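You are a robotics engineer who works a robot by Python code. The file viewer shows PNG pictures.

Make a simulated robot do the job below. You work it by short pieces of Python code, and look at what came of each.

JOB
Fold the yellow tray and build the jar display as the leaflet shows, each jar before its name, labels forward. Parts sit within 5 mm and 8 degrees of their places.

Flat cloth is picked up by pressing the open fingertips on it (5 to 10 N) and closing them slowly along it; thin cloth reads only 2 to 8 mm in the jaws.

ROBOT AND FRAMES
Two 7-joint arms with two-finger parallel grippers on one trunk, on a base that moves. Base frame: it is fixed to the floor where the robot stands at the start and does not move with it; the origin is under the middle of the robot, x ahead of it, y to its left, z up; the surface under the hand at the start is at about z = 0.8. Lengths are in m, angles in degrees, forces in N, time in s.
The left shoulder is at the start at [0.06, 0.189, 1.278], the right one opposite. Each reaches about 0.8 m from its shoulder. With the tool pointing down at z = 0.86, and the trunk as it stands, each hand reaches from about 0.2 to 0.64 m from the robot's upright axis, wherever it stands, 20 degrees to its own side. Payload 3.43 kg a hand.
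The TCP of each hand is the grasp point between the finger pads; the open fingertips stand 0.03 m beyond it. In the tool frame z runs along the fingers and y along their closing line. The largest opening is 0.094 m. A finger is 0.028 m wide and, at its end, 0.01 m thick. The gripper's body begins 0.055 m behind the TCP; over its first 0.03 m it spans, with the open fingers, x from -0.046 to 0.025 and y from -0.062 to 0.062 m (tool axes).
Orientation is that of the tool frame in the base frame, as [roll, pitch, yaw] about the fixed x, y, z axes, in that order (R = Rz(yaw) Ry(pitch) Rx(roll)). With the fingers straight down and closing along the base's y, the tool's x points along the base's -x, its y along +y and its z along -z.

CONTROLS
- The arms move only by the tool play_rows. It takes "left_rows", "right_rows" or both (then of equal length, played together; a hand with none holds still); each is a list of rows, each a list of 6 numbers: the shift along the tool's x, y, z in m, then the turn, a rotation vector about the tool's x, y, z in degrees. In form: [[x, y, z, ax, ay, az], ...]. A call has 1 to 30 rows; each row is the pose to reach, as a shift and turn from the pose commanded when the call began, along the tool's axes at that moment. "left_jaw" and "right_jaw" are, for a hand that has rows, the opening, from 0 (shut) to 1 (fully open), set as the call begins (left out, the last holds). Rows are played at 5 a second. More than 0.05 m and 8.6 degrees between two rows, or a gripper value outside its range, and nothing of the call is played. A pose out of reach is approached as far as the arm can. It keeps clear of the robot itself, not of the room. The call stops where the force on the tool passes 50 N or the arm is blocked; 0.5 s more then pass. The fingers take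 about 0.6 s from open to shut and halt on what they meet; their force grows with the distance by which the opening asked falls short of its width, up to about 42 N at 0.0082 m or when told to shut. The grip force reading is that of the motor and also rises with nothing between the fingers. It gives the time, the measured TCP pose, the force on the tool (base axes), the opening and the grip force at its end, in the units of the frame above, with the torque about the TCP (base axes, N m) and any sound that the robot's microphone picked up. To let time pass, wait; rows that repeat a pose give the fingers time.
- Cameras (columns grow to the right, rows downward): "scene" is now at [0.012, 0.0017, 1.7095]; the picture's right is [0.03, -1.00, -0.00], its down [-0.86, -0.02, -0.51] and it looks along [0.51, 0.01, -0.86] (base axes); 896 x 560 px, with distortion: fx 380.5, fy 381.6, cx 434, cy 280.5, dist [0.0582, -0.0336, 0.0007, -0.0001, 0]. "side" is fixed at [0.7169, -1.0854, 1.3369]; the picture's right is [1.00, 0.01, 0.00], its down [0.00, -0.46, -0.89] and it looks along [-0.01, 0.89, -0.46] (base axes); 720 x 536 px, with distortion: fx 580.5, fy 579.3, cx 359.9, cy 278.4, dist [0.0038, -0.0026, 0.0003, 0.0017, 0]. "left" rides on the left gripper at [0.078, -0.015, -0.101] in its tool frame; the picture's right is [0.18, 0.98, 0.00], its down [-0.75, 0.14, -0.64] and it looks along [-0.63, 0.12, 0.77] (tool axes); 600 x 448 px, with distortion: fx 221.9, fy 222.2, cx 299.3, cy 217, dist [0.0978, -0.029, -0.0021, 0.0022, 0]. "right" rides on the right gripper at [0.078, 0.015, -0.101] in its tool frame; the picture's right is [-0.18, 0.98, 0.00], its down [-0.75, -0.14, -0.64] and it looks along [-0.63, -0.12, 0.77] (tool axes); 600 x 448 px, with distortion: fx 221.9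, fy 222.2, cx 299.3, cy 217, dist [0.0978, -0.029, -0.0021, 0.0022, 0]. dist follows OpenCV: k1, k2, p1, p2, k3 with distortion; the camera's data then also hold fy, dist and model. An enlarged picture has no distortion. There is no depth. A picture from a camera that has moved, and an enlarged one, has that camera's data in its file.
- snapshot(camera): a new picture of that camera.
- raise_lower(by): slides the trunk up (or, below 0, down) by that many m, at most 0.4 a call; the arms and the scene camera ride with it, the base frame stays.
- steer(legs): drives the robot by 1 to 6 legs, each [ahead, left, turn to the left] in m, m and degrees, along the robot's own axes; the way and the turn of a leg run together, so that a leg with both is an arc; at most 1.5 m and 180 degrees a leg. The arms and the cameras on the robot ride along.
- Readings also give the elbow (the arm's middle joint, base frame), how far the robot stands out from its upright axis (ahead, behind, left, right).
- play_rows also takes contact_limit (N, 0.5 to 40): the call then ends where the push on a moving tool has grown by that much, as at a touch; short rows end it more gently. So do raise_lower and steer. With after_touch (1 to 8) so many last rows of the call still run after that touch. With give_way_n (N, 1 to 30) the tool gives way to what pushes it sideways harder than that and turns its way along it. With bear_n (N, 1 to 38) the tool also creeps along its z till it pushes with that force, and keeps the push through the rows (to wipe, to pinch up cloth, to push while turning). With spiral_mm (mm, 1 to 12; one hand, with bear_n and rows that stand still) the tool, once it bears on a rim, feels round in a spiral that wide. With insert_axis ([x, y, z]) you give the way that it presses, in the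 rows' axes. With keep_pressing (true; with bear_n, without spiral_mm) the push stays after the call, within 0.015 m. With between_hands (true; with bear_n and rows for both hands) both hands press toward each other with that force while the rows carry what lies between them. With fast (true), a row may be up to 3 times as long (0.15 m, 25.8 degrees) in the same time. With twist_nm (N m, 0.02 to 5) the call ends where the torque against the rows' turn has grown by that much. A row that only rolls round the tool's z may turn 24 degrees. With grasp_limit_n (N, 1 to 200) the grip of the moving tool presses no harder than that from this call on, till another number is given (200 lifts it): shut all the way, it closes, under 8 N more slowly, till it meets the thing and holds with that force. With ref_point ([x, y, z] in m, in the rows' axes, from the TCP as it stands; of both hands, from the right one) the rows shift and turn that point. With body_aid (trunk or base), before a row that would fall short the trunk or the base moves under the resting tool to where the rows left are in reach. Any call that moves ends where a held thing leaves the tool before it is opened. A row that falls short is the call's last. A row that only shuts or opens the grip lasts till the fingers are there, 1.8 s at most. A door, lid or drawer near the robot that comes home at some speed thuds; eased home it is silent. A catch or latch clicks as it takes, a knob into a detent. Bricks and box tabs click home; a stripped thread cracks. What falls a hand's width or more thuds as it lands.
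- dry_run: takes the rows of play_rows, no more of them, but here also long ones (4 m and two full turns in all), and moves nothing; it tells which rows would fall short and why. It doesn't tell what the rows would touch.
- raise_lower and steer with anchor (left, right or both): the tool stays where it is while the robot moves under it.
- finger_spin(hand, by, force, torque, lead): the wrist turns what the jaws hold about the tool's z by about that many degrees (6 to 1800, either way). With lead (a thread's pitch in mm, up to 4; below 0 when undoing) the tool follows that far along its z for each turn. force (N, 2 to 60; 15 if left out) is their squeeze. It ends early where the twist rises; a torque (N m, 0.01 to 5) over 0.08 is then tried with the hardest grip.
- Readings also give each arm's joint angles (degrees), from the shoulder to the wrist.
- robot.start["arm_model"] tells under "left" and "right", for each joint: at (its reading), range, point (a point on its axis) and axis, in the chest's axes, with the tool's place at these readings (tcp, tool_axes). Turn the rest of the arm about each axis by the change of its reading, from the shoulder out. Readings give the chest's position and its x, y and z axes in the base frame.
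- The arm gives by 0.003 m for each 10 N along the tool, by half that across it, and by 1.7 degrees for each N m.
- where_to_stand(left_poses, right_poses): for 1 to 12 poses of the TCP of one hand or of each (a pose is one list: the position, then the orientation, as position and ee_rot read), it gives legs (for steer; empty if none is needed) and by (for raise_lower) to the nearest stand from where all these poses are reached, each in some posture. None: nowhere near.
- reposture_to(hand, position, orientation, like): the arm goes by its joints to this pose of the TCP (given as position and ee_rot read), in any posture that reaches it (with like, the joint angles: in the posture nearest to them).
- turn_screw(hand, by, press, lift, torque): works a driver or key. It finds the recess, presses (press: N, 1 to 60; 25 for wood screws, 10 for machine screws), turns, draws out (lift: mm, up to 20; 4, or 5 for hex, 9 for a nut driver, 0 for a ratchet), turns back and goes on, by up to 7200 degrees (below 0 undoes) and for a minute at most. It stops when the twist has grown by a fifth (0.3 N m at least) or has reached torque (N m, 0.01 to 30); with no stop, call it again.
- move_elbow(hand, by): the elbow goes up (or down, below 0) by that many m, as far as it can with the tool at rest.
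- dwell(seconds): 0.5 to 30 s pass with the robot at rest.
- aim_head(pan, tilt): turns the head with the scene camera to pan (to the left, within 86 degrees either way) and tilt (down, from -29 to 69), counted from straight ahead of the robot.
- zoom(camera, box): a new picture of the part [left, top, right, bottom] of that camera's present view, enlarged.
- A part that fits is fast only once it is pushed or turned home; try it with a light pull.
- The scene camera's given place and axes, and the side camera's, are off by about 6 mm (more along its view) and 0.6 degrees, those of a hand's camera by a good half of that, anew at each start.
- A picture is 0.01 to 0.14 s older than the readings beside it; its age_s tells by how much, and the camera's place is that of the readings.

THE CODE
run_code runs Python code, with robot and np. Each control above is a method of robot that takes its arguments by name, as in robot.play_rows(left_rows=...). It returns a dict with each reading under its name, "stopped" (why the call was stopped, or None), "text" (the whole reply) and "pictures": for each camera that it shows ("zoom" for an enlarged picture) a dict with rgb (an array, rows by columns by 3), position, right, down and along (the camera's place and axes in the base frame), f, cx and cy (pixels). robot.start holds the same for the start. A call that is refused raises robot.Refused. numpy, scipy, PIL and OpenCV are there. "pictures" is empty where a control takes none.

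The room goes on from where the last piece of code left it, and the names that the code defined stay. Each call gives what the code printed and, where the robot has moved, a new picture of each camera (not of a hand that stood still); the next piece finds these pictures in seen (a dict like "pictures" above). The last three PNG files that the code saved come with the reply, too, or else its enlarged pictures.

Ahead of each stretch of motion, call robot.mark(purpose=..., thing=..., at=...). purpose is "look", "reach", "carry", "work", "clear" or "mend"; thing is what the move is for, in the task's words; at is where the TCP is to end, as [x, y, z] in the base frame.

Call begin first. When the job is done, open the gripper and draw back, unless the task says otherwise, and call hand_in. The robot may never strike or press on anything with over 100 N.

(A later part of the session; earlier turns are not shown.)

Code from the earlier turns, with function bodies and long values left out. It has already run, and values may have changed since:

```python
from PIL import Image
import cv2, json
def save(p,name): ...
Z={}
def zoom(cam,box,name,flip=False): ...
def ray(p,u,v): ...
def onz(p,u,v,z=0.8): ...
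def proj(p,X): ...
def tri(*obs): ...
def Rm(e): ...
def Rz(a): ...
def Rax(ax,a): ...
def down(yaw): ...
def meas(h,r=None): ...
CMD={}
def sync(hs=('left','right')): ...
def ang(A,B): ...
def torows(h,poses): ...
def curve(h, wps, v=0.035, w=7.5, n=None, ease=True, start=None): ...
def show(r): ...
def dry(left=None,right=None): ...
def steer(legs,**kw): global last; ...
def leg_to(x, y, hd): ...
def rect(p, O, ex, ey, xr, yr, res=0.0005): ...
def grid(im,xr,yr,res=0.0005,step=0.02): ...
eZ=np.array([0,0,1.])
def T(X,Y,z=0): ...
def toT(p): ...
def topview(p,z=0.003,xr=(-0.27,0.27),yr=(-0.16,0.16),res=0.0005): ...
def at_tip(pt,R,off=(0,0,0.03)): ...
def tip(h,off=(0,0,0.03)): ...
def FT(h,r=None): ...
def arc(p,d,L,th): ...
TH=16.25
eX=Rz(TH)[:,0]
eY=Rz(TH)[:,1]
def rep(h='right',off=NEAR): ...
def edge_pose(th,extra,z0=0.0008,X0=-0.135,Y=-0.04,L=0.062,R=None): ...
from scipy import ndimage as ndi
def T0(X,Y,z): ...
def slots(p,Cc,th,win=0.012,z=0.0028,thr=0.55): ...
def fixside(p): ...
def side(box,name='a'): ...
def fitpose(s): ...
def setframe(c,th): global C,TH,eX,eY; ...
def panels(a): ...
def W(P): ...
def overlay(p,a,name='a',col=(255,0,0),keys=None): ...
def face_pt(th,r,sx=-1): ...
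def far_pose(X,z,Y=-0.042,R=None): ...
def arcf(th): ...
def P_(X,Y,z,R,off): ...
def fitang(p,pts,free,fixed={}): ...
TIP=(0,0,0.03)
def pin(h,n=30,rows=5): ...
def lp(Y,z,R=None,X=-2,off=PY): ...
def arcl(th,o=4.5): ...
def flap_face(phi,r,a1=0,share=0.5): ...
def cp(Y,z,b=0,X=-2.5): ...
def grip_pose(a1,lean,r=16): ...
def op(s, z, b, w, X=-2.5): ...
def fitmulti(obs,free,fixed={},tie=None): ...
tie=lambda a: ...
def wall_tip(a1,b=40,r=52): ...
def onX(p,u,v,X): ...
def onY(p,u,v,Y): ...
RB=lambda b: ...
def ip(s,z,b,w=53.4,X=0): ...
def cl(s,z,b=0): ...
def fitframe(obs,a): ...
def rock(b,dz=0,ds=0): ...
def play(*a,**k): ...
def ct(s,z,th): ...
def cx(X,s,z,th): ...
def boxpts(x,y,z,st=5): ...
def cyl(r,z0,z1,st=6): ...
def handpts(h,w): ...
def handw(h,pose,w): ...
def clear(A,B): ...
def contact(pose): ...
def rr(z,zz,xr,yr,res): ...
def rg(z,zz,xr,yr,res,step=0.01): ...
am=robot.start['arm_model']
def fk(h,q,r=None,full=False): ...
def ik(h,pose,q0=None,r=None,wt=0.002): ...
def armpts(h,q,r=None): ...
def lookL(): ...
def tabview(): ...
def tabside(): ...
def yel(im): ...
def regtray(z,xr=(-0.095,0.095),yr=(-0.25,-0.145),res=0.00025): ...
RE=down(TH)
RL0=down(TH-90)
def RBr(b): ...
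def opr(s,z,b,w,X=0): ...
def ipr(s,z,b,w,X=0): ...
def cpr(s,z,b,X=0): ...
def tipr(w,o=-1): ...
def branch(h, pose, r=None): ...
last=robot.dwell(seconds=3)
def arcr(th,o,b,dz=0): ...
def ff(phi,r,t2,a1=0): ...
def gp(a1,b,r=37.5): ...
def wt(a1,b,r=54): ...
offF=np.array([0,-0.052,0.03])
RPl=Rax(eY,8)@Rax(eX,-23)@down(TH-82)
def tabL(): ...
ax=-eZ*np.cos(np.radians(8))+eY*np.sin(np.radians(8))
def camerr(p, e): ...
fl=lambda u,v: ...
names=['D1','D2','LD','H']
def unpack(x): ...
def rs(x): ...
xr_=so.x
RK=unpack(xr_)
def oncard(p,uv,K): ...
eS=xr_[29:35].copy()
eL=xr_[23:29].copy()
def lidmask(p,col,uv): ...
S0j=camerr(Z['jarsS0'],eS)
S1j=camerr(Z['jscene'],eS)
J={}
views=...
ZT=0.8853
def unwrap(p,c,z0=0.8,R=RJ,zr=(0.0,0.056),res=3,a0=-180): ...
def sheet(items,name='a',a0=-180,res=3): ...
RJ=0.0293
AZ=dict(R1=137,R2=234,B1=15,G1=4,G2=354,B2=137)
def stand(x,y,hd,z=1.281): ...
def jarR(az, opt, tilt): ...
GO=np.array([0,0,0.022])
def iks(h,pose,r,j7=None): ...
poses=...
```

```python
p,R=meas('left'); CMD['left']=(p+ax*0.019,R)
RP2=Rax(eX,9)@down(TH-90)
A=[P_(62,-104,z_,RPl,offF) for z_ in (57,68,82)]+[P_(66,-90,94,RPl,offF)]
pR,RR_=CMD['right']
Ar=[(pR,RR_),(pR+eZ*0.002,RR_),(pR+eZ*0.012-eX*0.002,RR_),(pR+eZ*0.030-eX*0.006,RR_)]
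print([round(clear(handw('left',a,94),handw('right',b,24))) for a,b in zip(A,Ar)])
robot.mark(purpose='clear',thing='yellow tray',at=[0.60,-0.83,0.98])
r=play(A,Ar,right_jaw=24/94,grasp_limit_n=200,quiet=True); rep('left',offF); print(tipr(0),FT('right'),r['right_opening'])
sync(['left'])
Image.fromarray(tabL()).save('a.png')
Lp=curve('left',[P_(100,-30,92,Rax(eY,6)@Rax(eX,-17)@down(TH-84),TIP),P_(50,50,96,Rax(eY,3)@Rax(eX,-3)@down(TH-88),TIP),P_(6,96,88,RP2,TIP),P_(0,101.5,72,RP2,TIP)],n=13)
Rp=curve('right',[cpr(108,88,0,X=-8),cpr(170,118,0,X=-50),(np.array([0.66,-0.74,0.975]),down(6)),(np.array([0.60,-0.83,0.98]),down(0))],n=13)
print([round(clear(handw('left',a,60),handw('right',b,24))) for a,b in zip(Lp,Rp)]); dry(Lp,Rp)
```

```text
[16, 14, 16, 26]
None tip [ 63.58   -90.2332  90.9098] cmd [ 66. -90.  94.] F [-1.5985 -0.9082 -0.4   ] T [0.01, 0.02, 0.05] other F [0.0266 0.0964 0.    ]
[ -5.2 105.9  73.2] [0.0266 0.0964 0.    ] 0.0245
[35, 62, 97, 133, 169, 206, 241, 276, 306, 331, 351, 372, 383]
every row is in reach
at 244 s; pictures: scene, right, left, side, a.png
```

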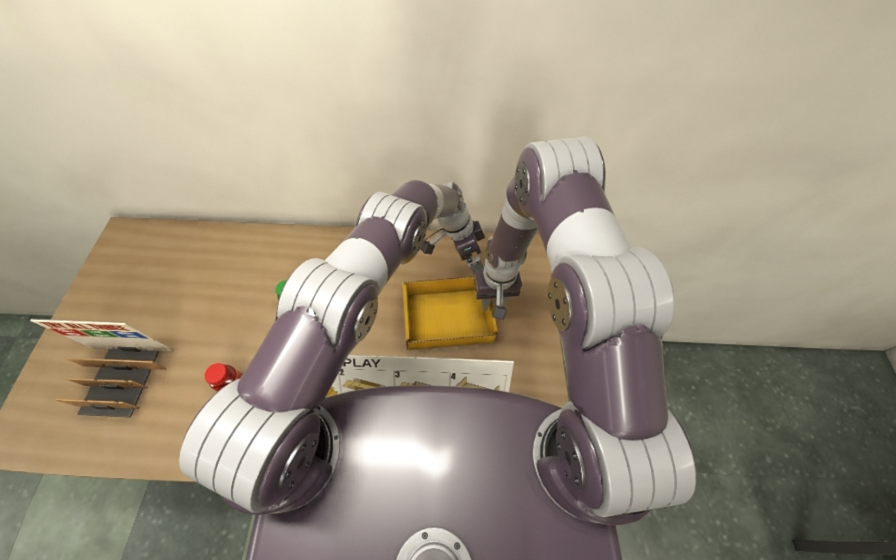

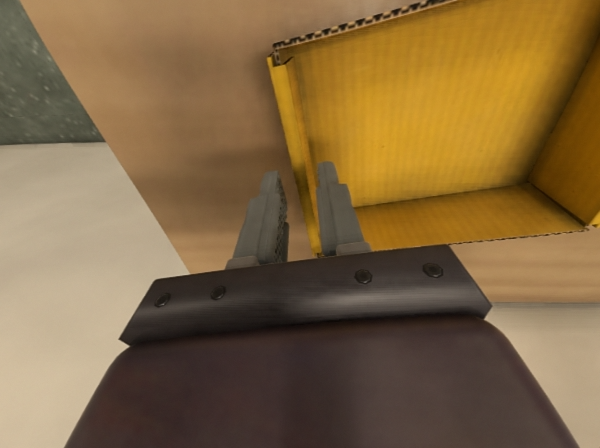

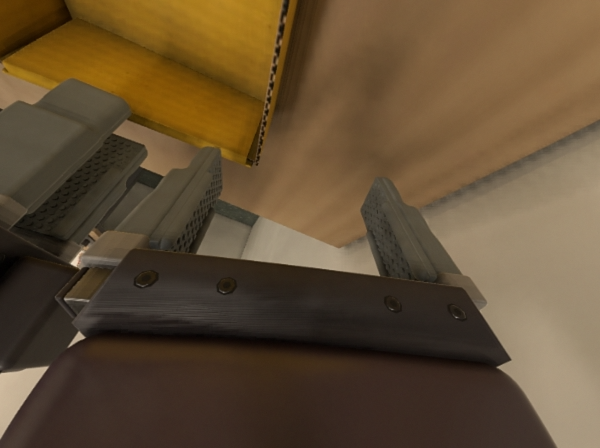

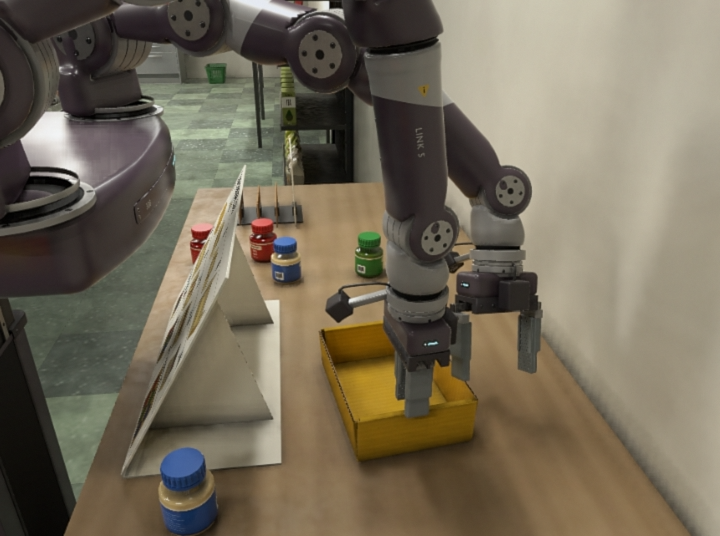

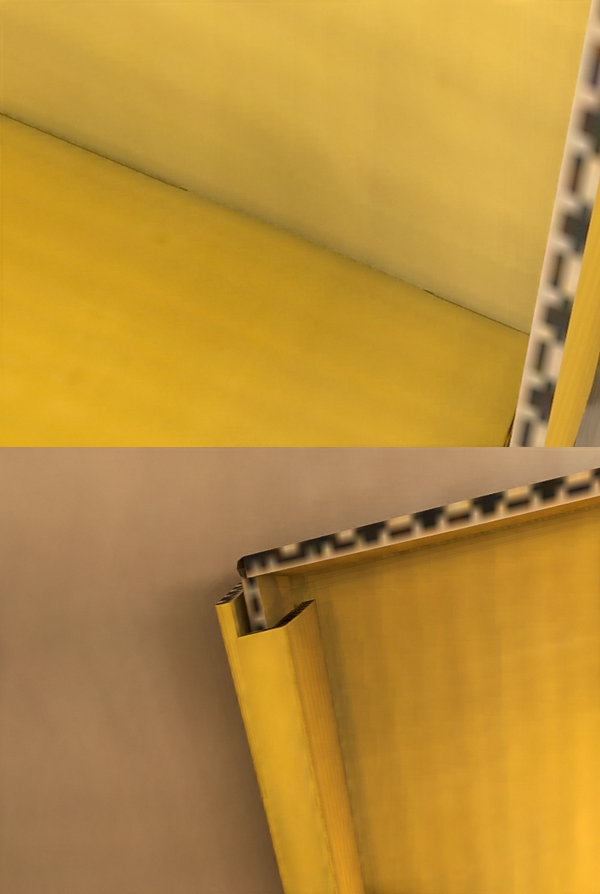

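```python
robot.mark(purpose='reach',thing='yellow tray',at=list(Lp[-1][0]))
r=play(Lp,Rp,left_jaw=22/94,quiet=True); rep('left',TIP); print(r['right_position'],r['left_joint angles'])
def seatL(name='a'):
    z=side([320,315,440,404],None)
    r_=rect(z,T(0,0.1011,0),eX,eZ,(-0.085,0.085),(-0.008,0.012),0.000125); r2=rect(z,T(0,0.1011,0),eX,eZ,(-0.085,0.085),(0.056,0.076),0.000125)
    return np.clip((np.concatenate([r2,r_])/255.)**0.7*255*1.2,0,255).astype(np.uint8)
s0=seatL()
z=side([335,290,435,365],'b')
Image.fromarray(s0).save('a.png')
```

```text
None tip [ -0.6927 100.066   74.1776] cmd [ -0.  101.5  72. ] F [ 1.5957 -0.232  -0.5   ] T [-0.03, -0.01, -0.01] other F [ 0.1859  0.6749 -0.9   ]
[0.6012, -0.8325, 0.9783] [-22.9, 50.4, 34.4, 80.9, -23.3, 20.3, -38.5]
at 248 s; pictures: scene, right, left, side, b.png, a.png
```

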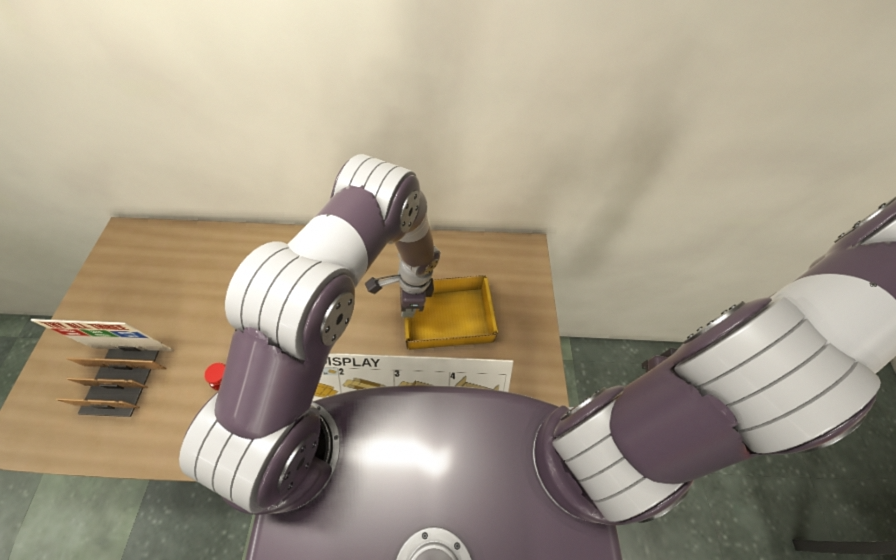

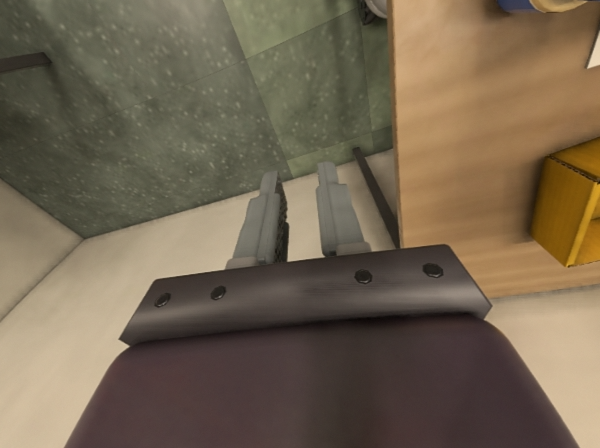

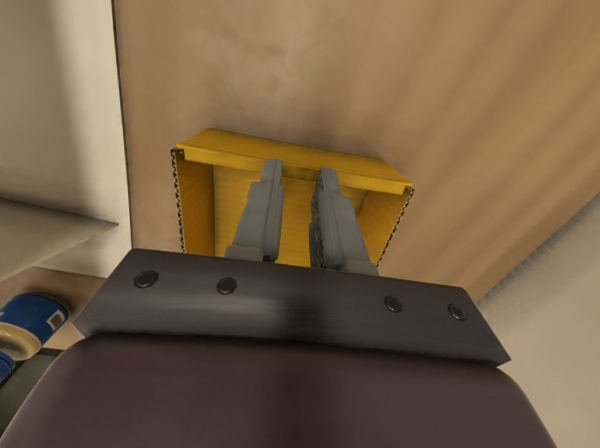

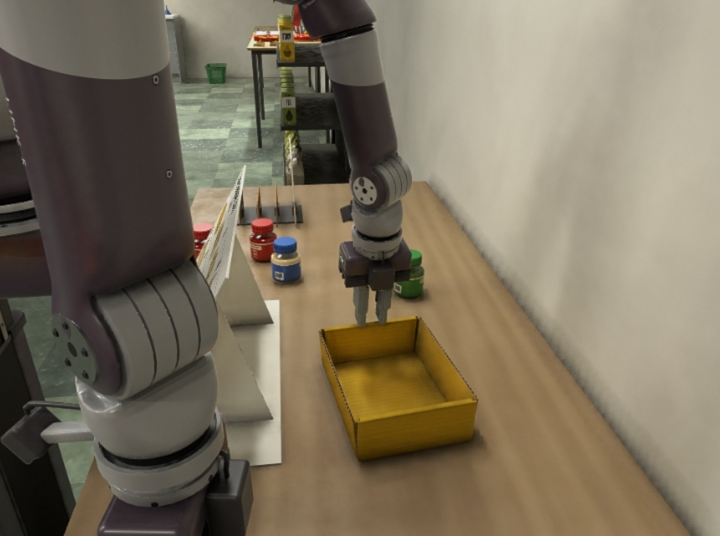

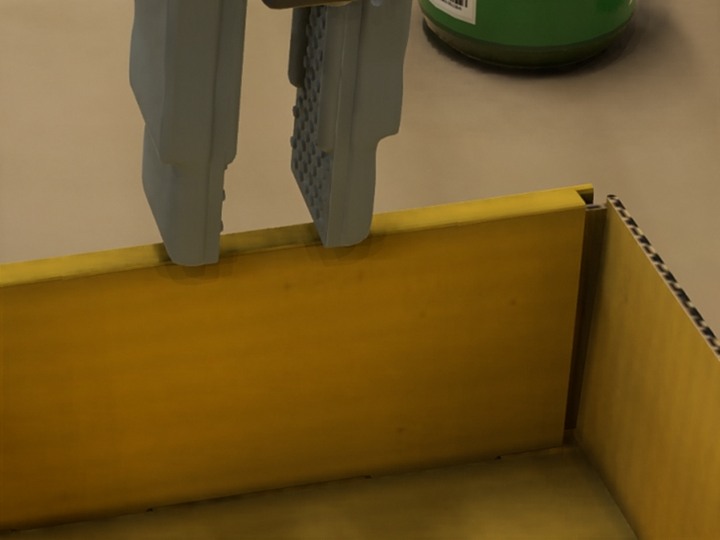

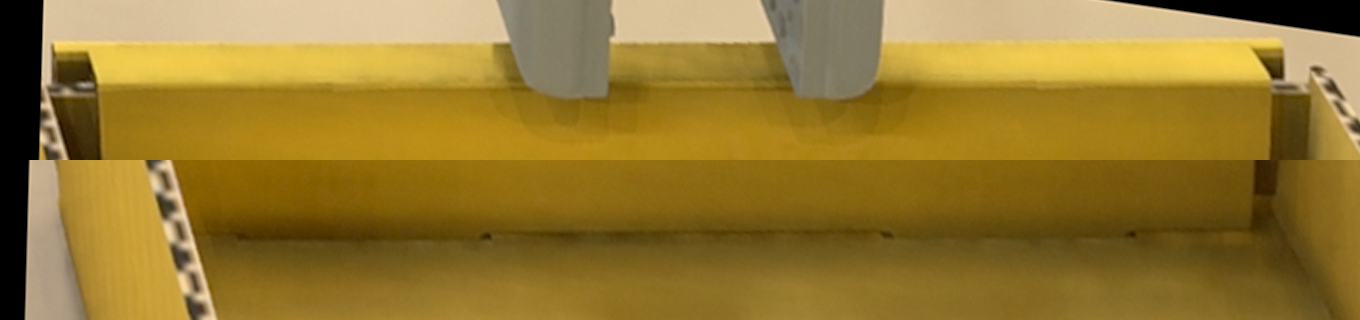

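```python
rows=[P_(0.5,103.5,z_,RP2,TIP) for z_ in (66,61,56,52.5,52.5)]
robot.mark(purpose='work',thing='yellow tray',at=list(P_(0.5,103,65,RP2,TIP)[0]))
r=play(left=rows,quiet=True); rep('left',TIP)
Image.fromarray(np.concatenate([s0,seatL()])).save('a.png')
```

```text
None tip [  1.7411 102.2249  64.8945] cmd [  0.5 103.5  52.5] F [ 1.2953  2.4438 28.2   ] T [0.24, 0.12, -0.06] other F [-0.7909 -0.612  -0.6   ]
at 249 s; pictures: scene, left, side, a.png
```

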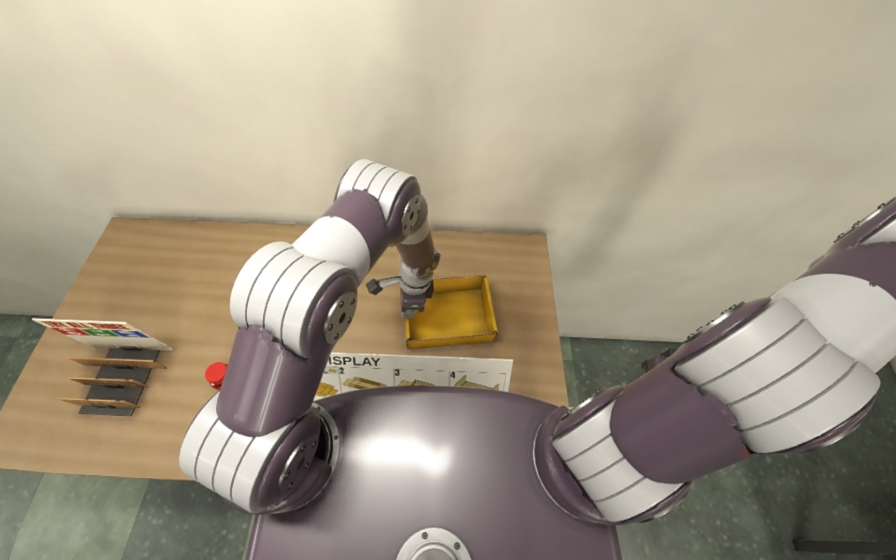

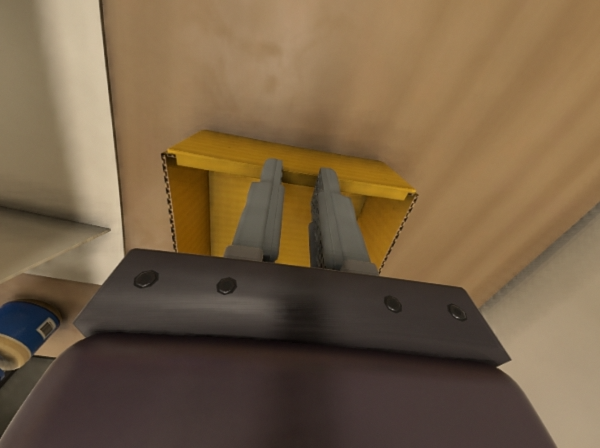

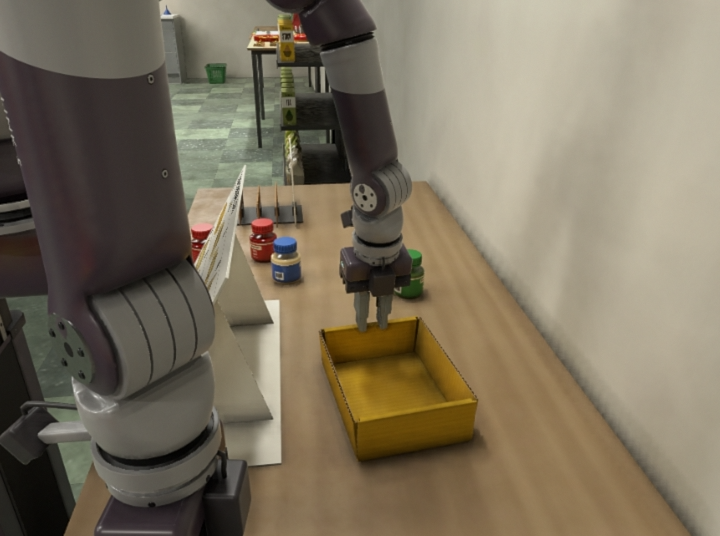

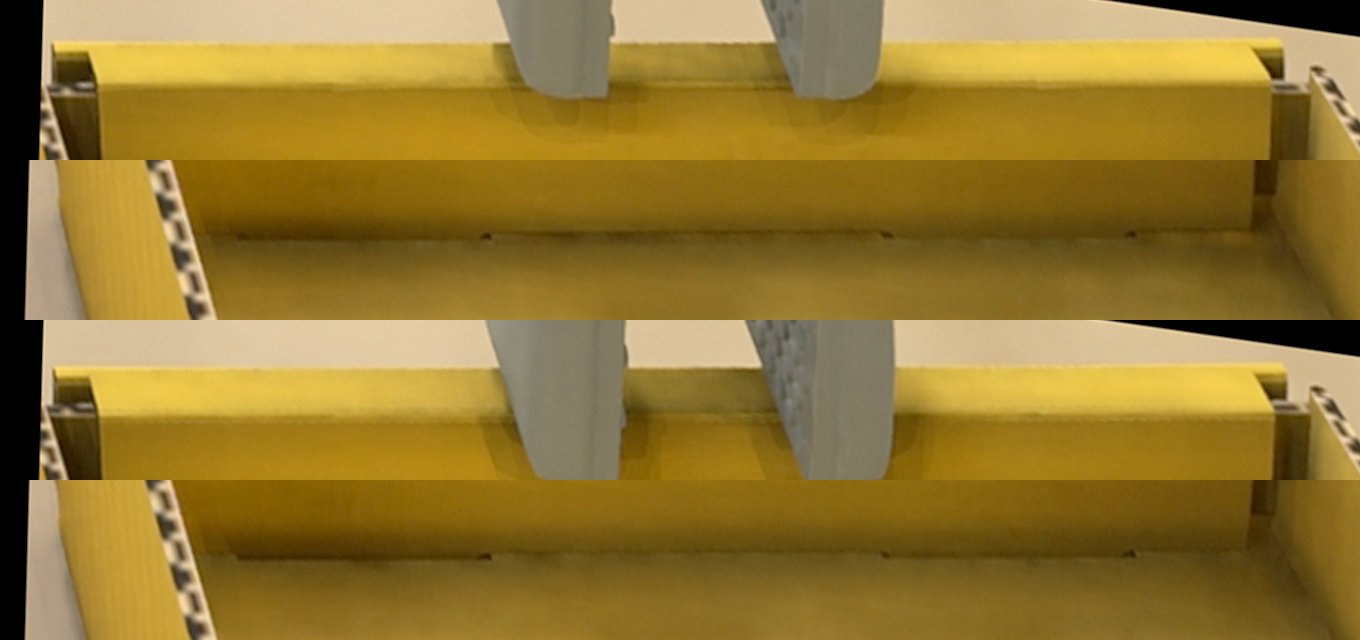

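```python
leg=leg_to(0.317,-0.345,8.9); print(leg)
dv=np.array([0.317,-0.345,0])-np.r_[last['robot x, y, heading'][:2],0]
TH_C=0.0034
def cardc(k): K=RK[k]; return K['o']+K['n']*TH_C/2+K['up']*K['H']      # middle of the top edge
RG=down(8.1-90)
hov=at_tip(cardc('D1')+[0,0,0.036],RG)
first=[P_(0.5,103.5,z_,RP2,TIP) for z_ in (62,80)]
Lp=first+curve('left',[P_(0,130,122,Rax(eX,6)@down(TH-90),TIP),(np.array([0.69,-0.14,0.975]),down(-76)),(np.array([0.59,0.03,0.975]),down(-79)),(np.array([0.465,0.14,0.955]),down(-81)),(hov[0]-dv,RG)],start=first[-1],v=0.045)
print(len(Lp)); dry(Lp)
robot.mark(purpose='reach',thing='short divider',at=list(hov[0]))
r=play(Lp,quiet=True); print(r['stopped'],r['left_position'],CMD['left'][0],r['left_joint angles'])
Image.fromarray(np.concatenate([s0,seatL()])).save('a.png')
if r['stopped'] is None:
    off_l=(CMD['left'][0]-meas('left')[0])
    r=robot.steer(legs=[leg]); last=r; sync(); print(r['stopped'],r['robot x, y, heading'],r['left_position'],r['left_ee_rot'],r['left_joint angles'],r['right_position'])
    zl=zoom('left',[120,0,480,270],'b')
```

```text
[0.0029961754570870308, 0.11350305252560548, 0.0]
18
every row is in reach
None [0.4127, 0.191, 0.9247] [0.413  0.1912 0.9269] [74.4, 59.9, 19.4, 73.3, 0.7, 27.4, -166.2]
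None [0.3176, -0.3495, 9.3] [0.4006, 0.2986, 0.9239] [179.7, 0.1, 98.0] [74.3, 59.9, 19.4, 73.3, 0.8, 27.4, -166.1] [0.5844, -0.7228, 0.9794]
at 255 s; pictures: scene, right, left, side, a.png, b.png
```

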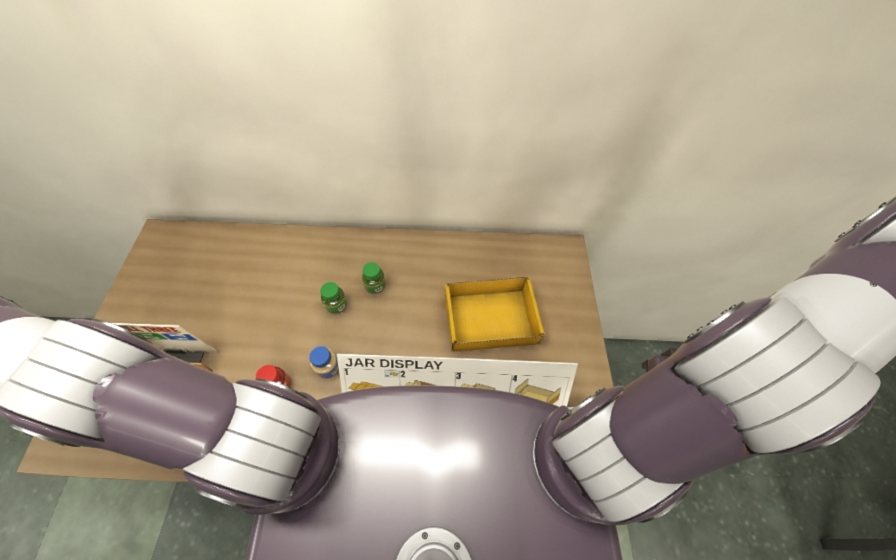

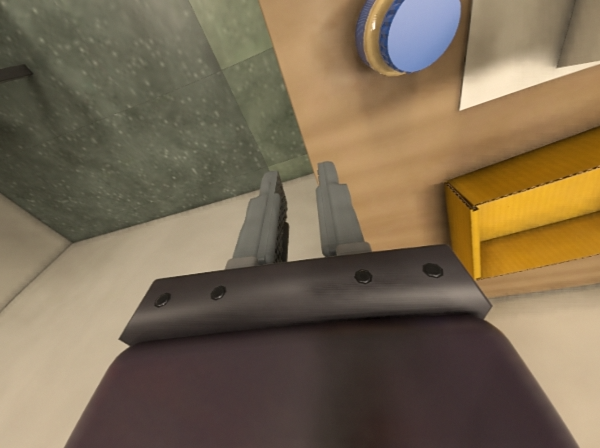

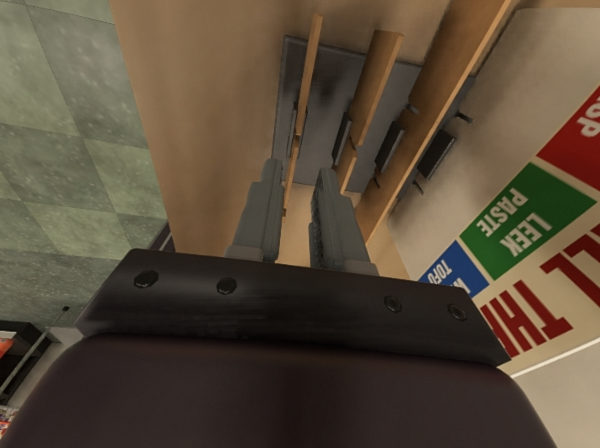

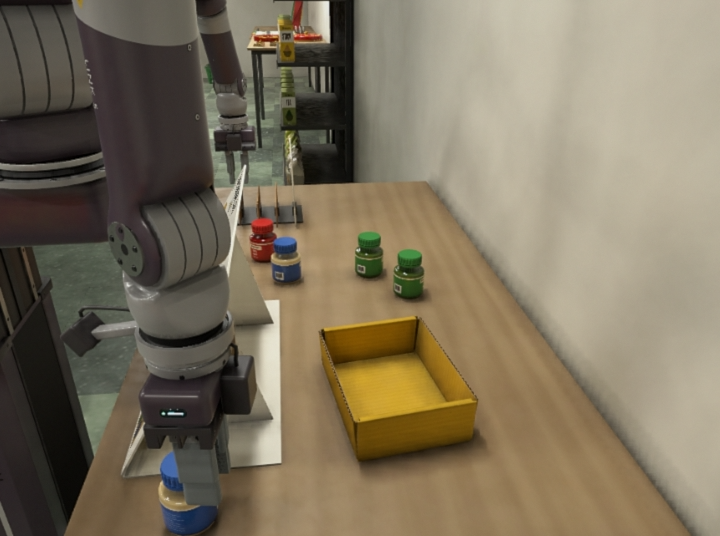

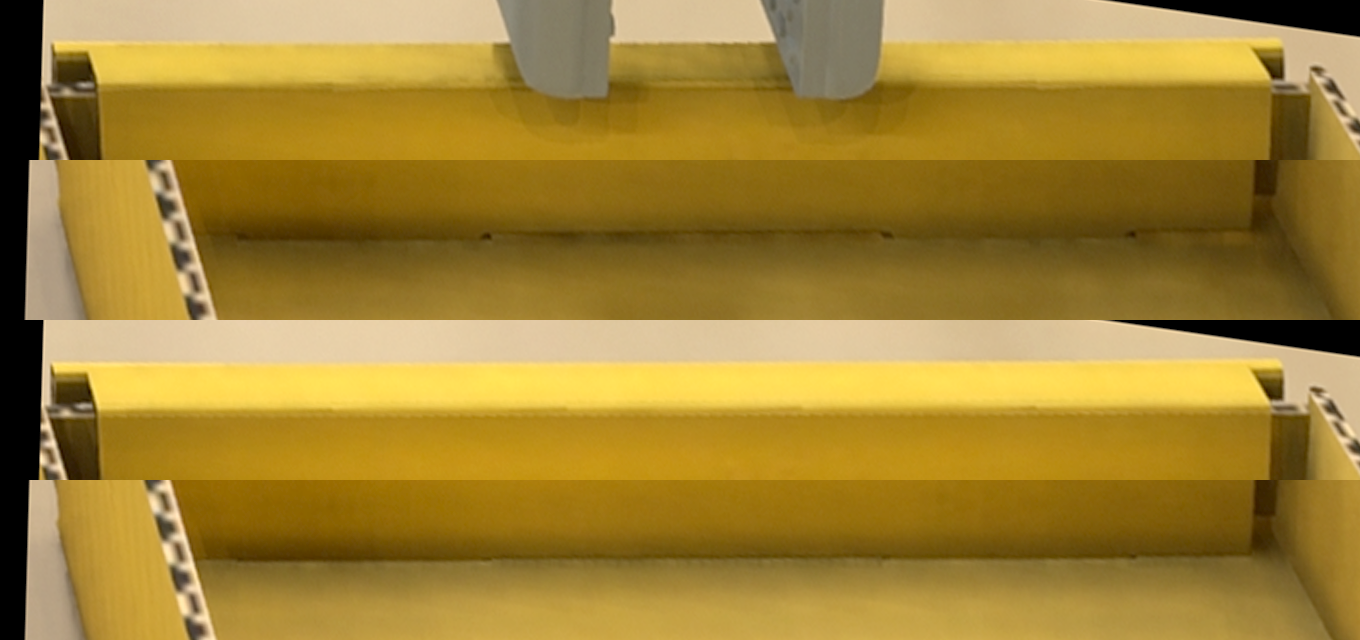

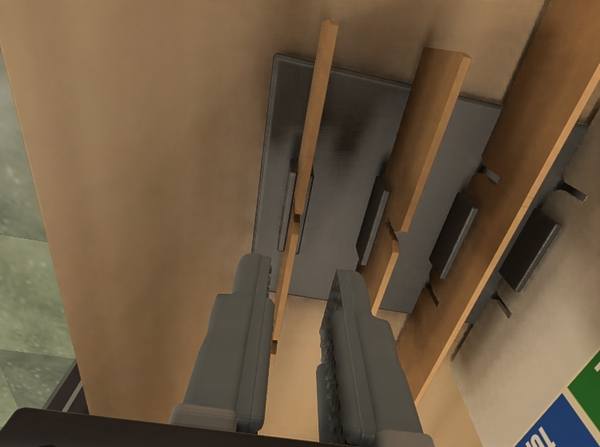

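```python
def cardpts(K,t=TH_C):
    F=np.array([K['TL'],K['TR'],K['BR'],K['BL']]); return F,F+K['n']*t
def drawpoly(im,p,P,col=(255,0,0),closed=True):
    Pd=np.concatenate([np.linspace(P[i],P[(i+1)%len(P)],10) for i in range(len(P) if closed else len(P)-1)])
    cv2.polylines(im,[np.round(proj(p,Pd)*8).astype(np.int32)],False,col,1,cv2.LINE_AA,3)
def fingerlines(h,w,pose=None):
    p,R=pose or meas(h); return [p+np.array([[0.014,s*w/2,0.0],[0.014,s*w/2,0.03],[-0.014,s*w/2,0.03],[-0.014,s*w/2,0.0]])@R.T for s in (1,-1)]
zl=zoom('left',[220,0,420,220],'tmp'); Z['rackL1']=zl; POSE1=meas('left')
def big(p,k=2):
    q=dict(p); q['rgb']=np.array(Image.fromarray(p['rgb']).resize((p['rgb'].shape[1]*k,p['rgb'].shape[0]*k),Image.BICUBIC)); q['f']=p['f']*k; q['cx']=(p['cx']+.5)*k-.5; q['cy']=(p['cy']+.5)*k-.5
    if 'fy' in p: q['fy']=p['fy']*k
    return q
zb=big(zl); im=zb['rgb'].copy()
for e,col in ((np.zeros(6),(255,0,0)),(eL,(0,255,255))):
    q=camerr(zb,e)
    for k in ('D1','D2'):
        F,B=cardpts(RK[k]); drawpoly(im,q,np.array([F[0],F[1],B[1],B[0]]),col)
    for P in fingerlines('left',last['left_opening']): drawpoly(im,q,P,col,False)
Image.fromarray(im).save('a.png'); Image.fromarray(zb['rgb']).save('b.png'); print(last['left_opening'])
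```

```text
0.0218
at 255 s; pictures: tmp.png, a.png, b.png
```

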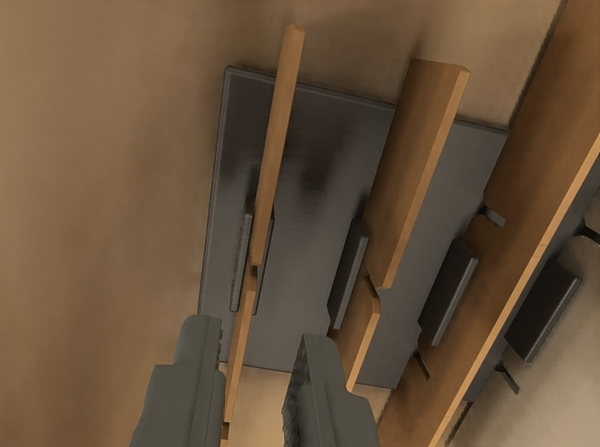

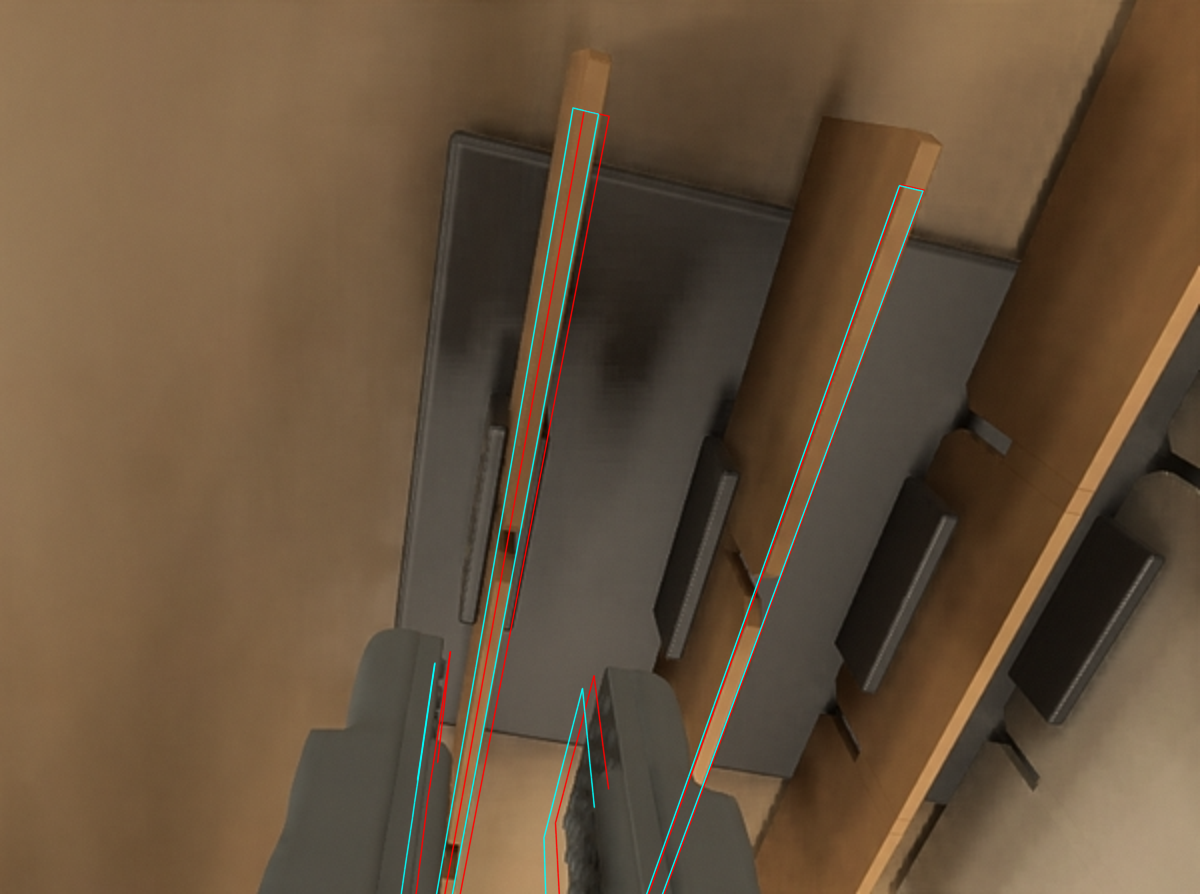

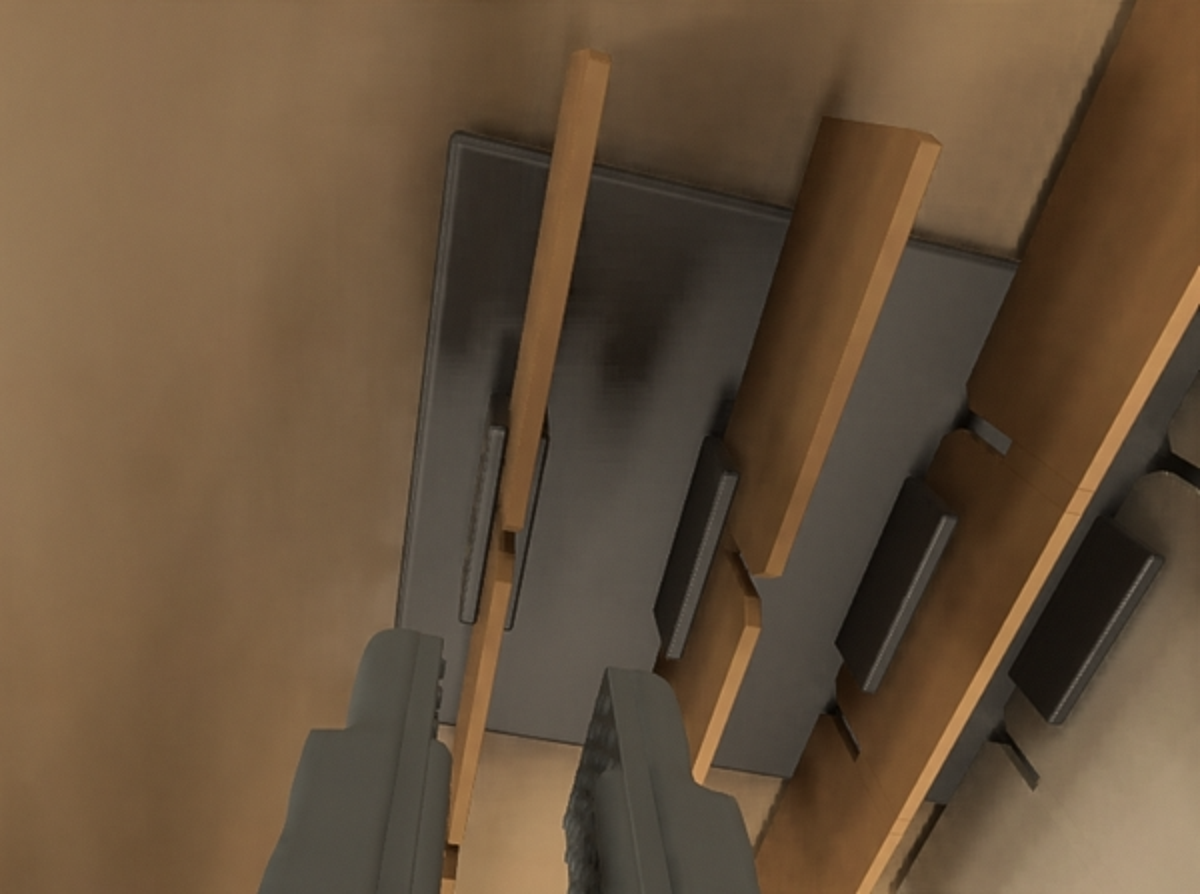

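```python
zd=side([205,135,325,224],None); zb=big(zd); im=zb['rgb'].copy()
for k in names:
    F,B=cardpts(RK[k]); drawpoly(im,zb,np.array([F[1],F[2],B[2],B[1]]),(0,255,255))
for P in fingerlines('left',last['left_opening']): drawpoly(im,zb,P,(255,0,0),False)
Image.fromarray(im).save('a.png')
zr=side([140,400,260,520],None); zb=big(zr); im=zb['rgb'].copy()
for P in fingerlines('right',last['right_opening']+0.02): drawpoly(im,zb,P,(255,0,0),False)
Image.fromarray(im).save('b.png')
zs=zoom('scene',[425,262,565,358],'tmp'); zb=big(camerr(zs,eS),1); im=zb['rgb'].copy()
P=panels(dict(n=84,f=84,l1=90,l2=90,l3=90,r1=90,r2=90,r3=90))
for k in ('n','f','l1','r1'): drawpoly(im,zb,W(P[k]))
Image.fromarray(im).save('c.png')
```

```text
at 255 s; pictures: b.png, tmp.png, c.png
```

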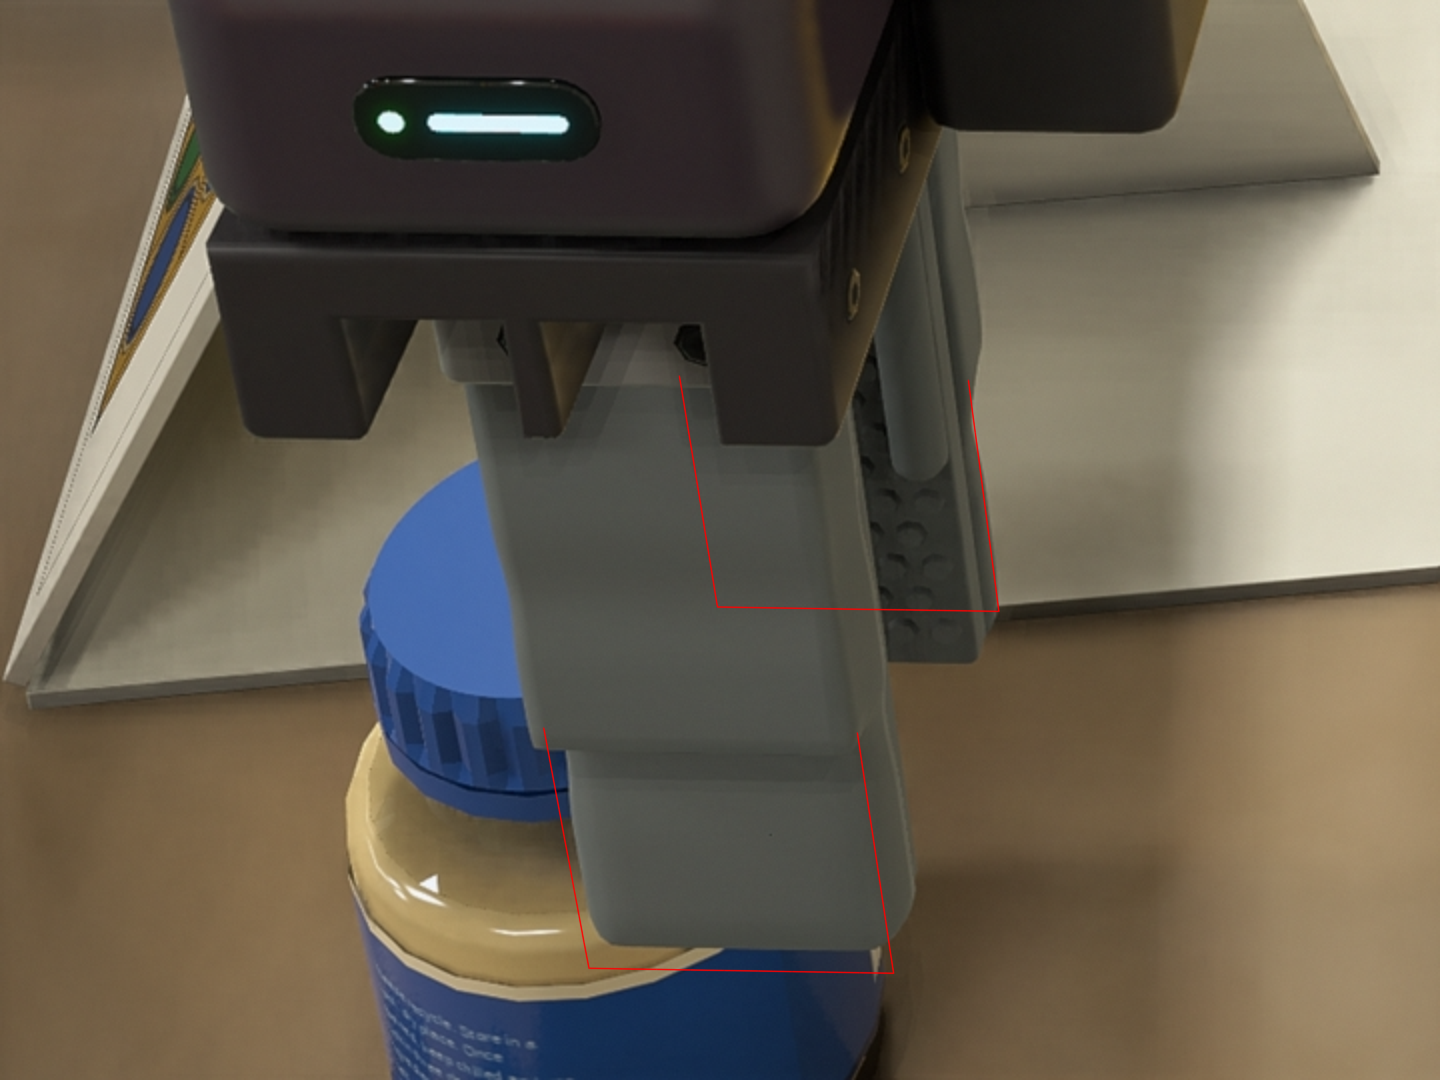

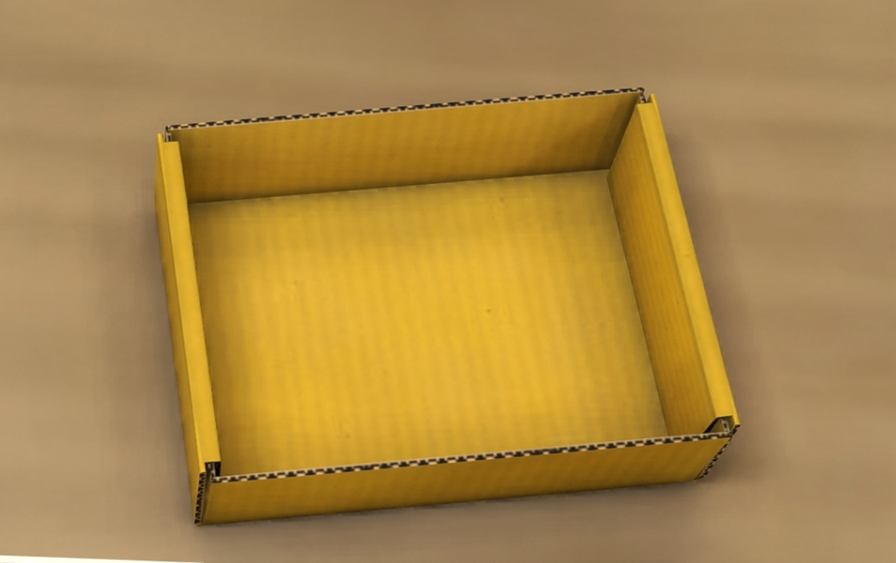

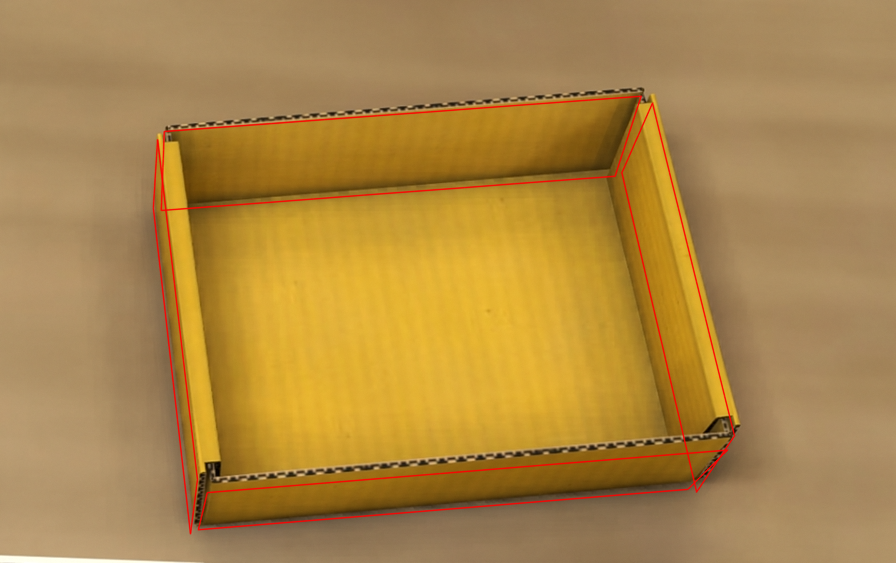

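```python
Z['trayScene']=zs
zt=side([312,305,484,468],None); Z['traySide']=zt; Image.fromarray(big(zt)['rgb']).save('b.png')
zb=big(zd); im=zb['rgb'].copy(); Z['rackSide2']=zd
for k in names:
    F,B=cardpts(RK[k]); drawpoly(im,zb,np.array([F[1],F[2],B[2],B[1]]),(0,255,255))
for P in fingerlines('left',last['left_opening']): drawpoly(im,zb,P,(255,0,0),False)
Image.fromarray(im).save('a.png')
```

```text
at 255 s; pictures: b.png, a.png
```

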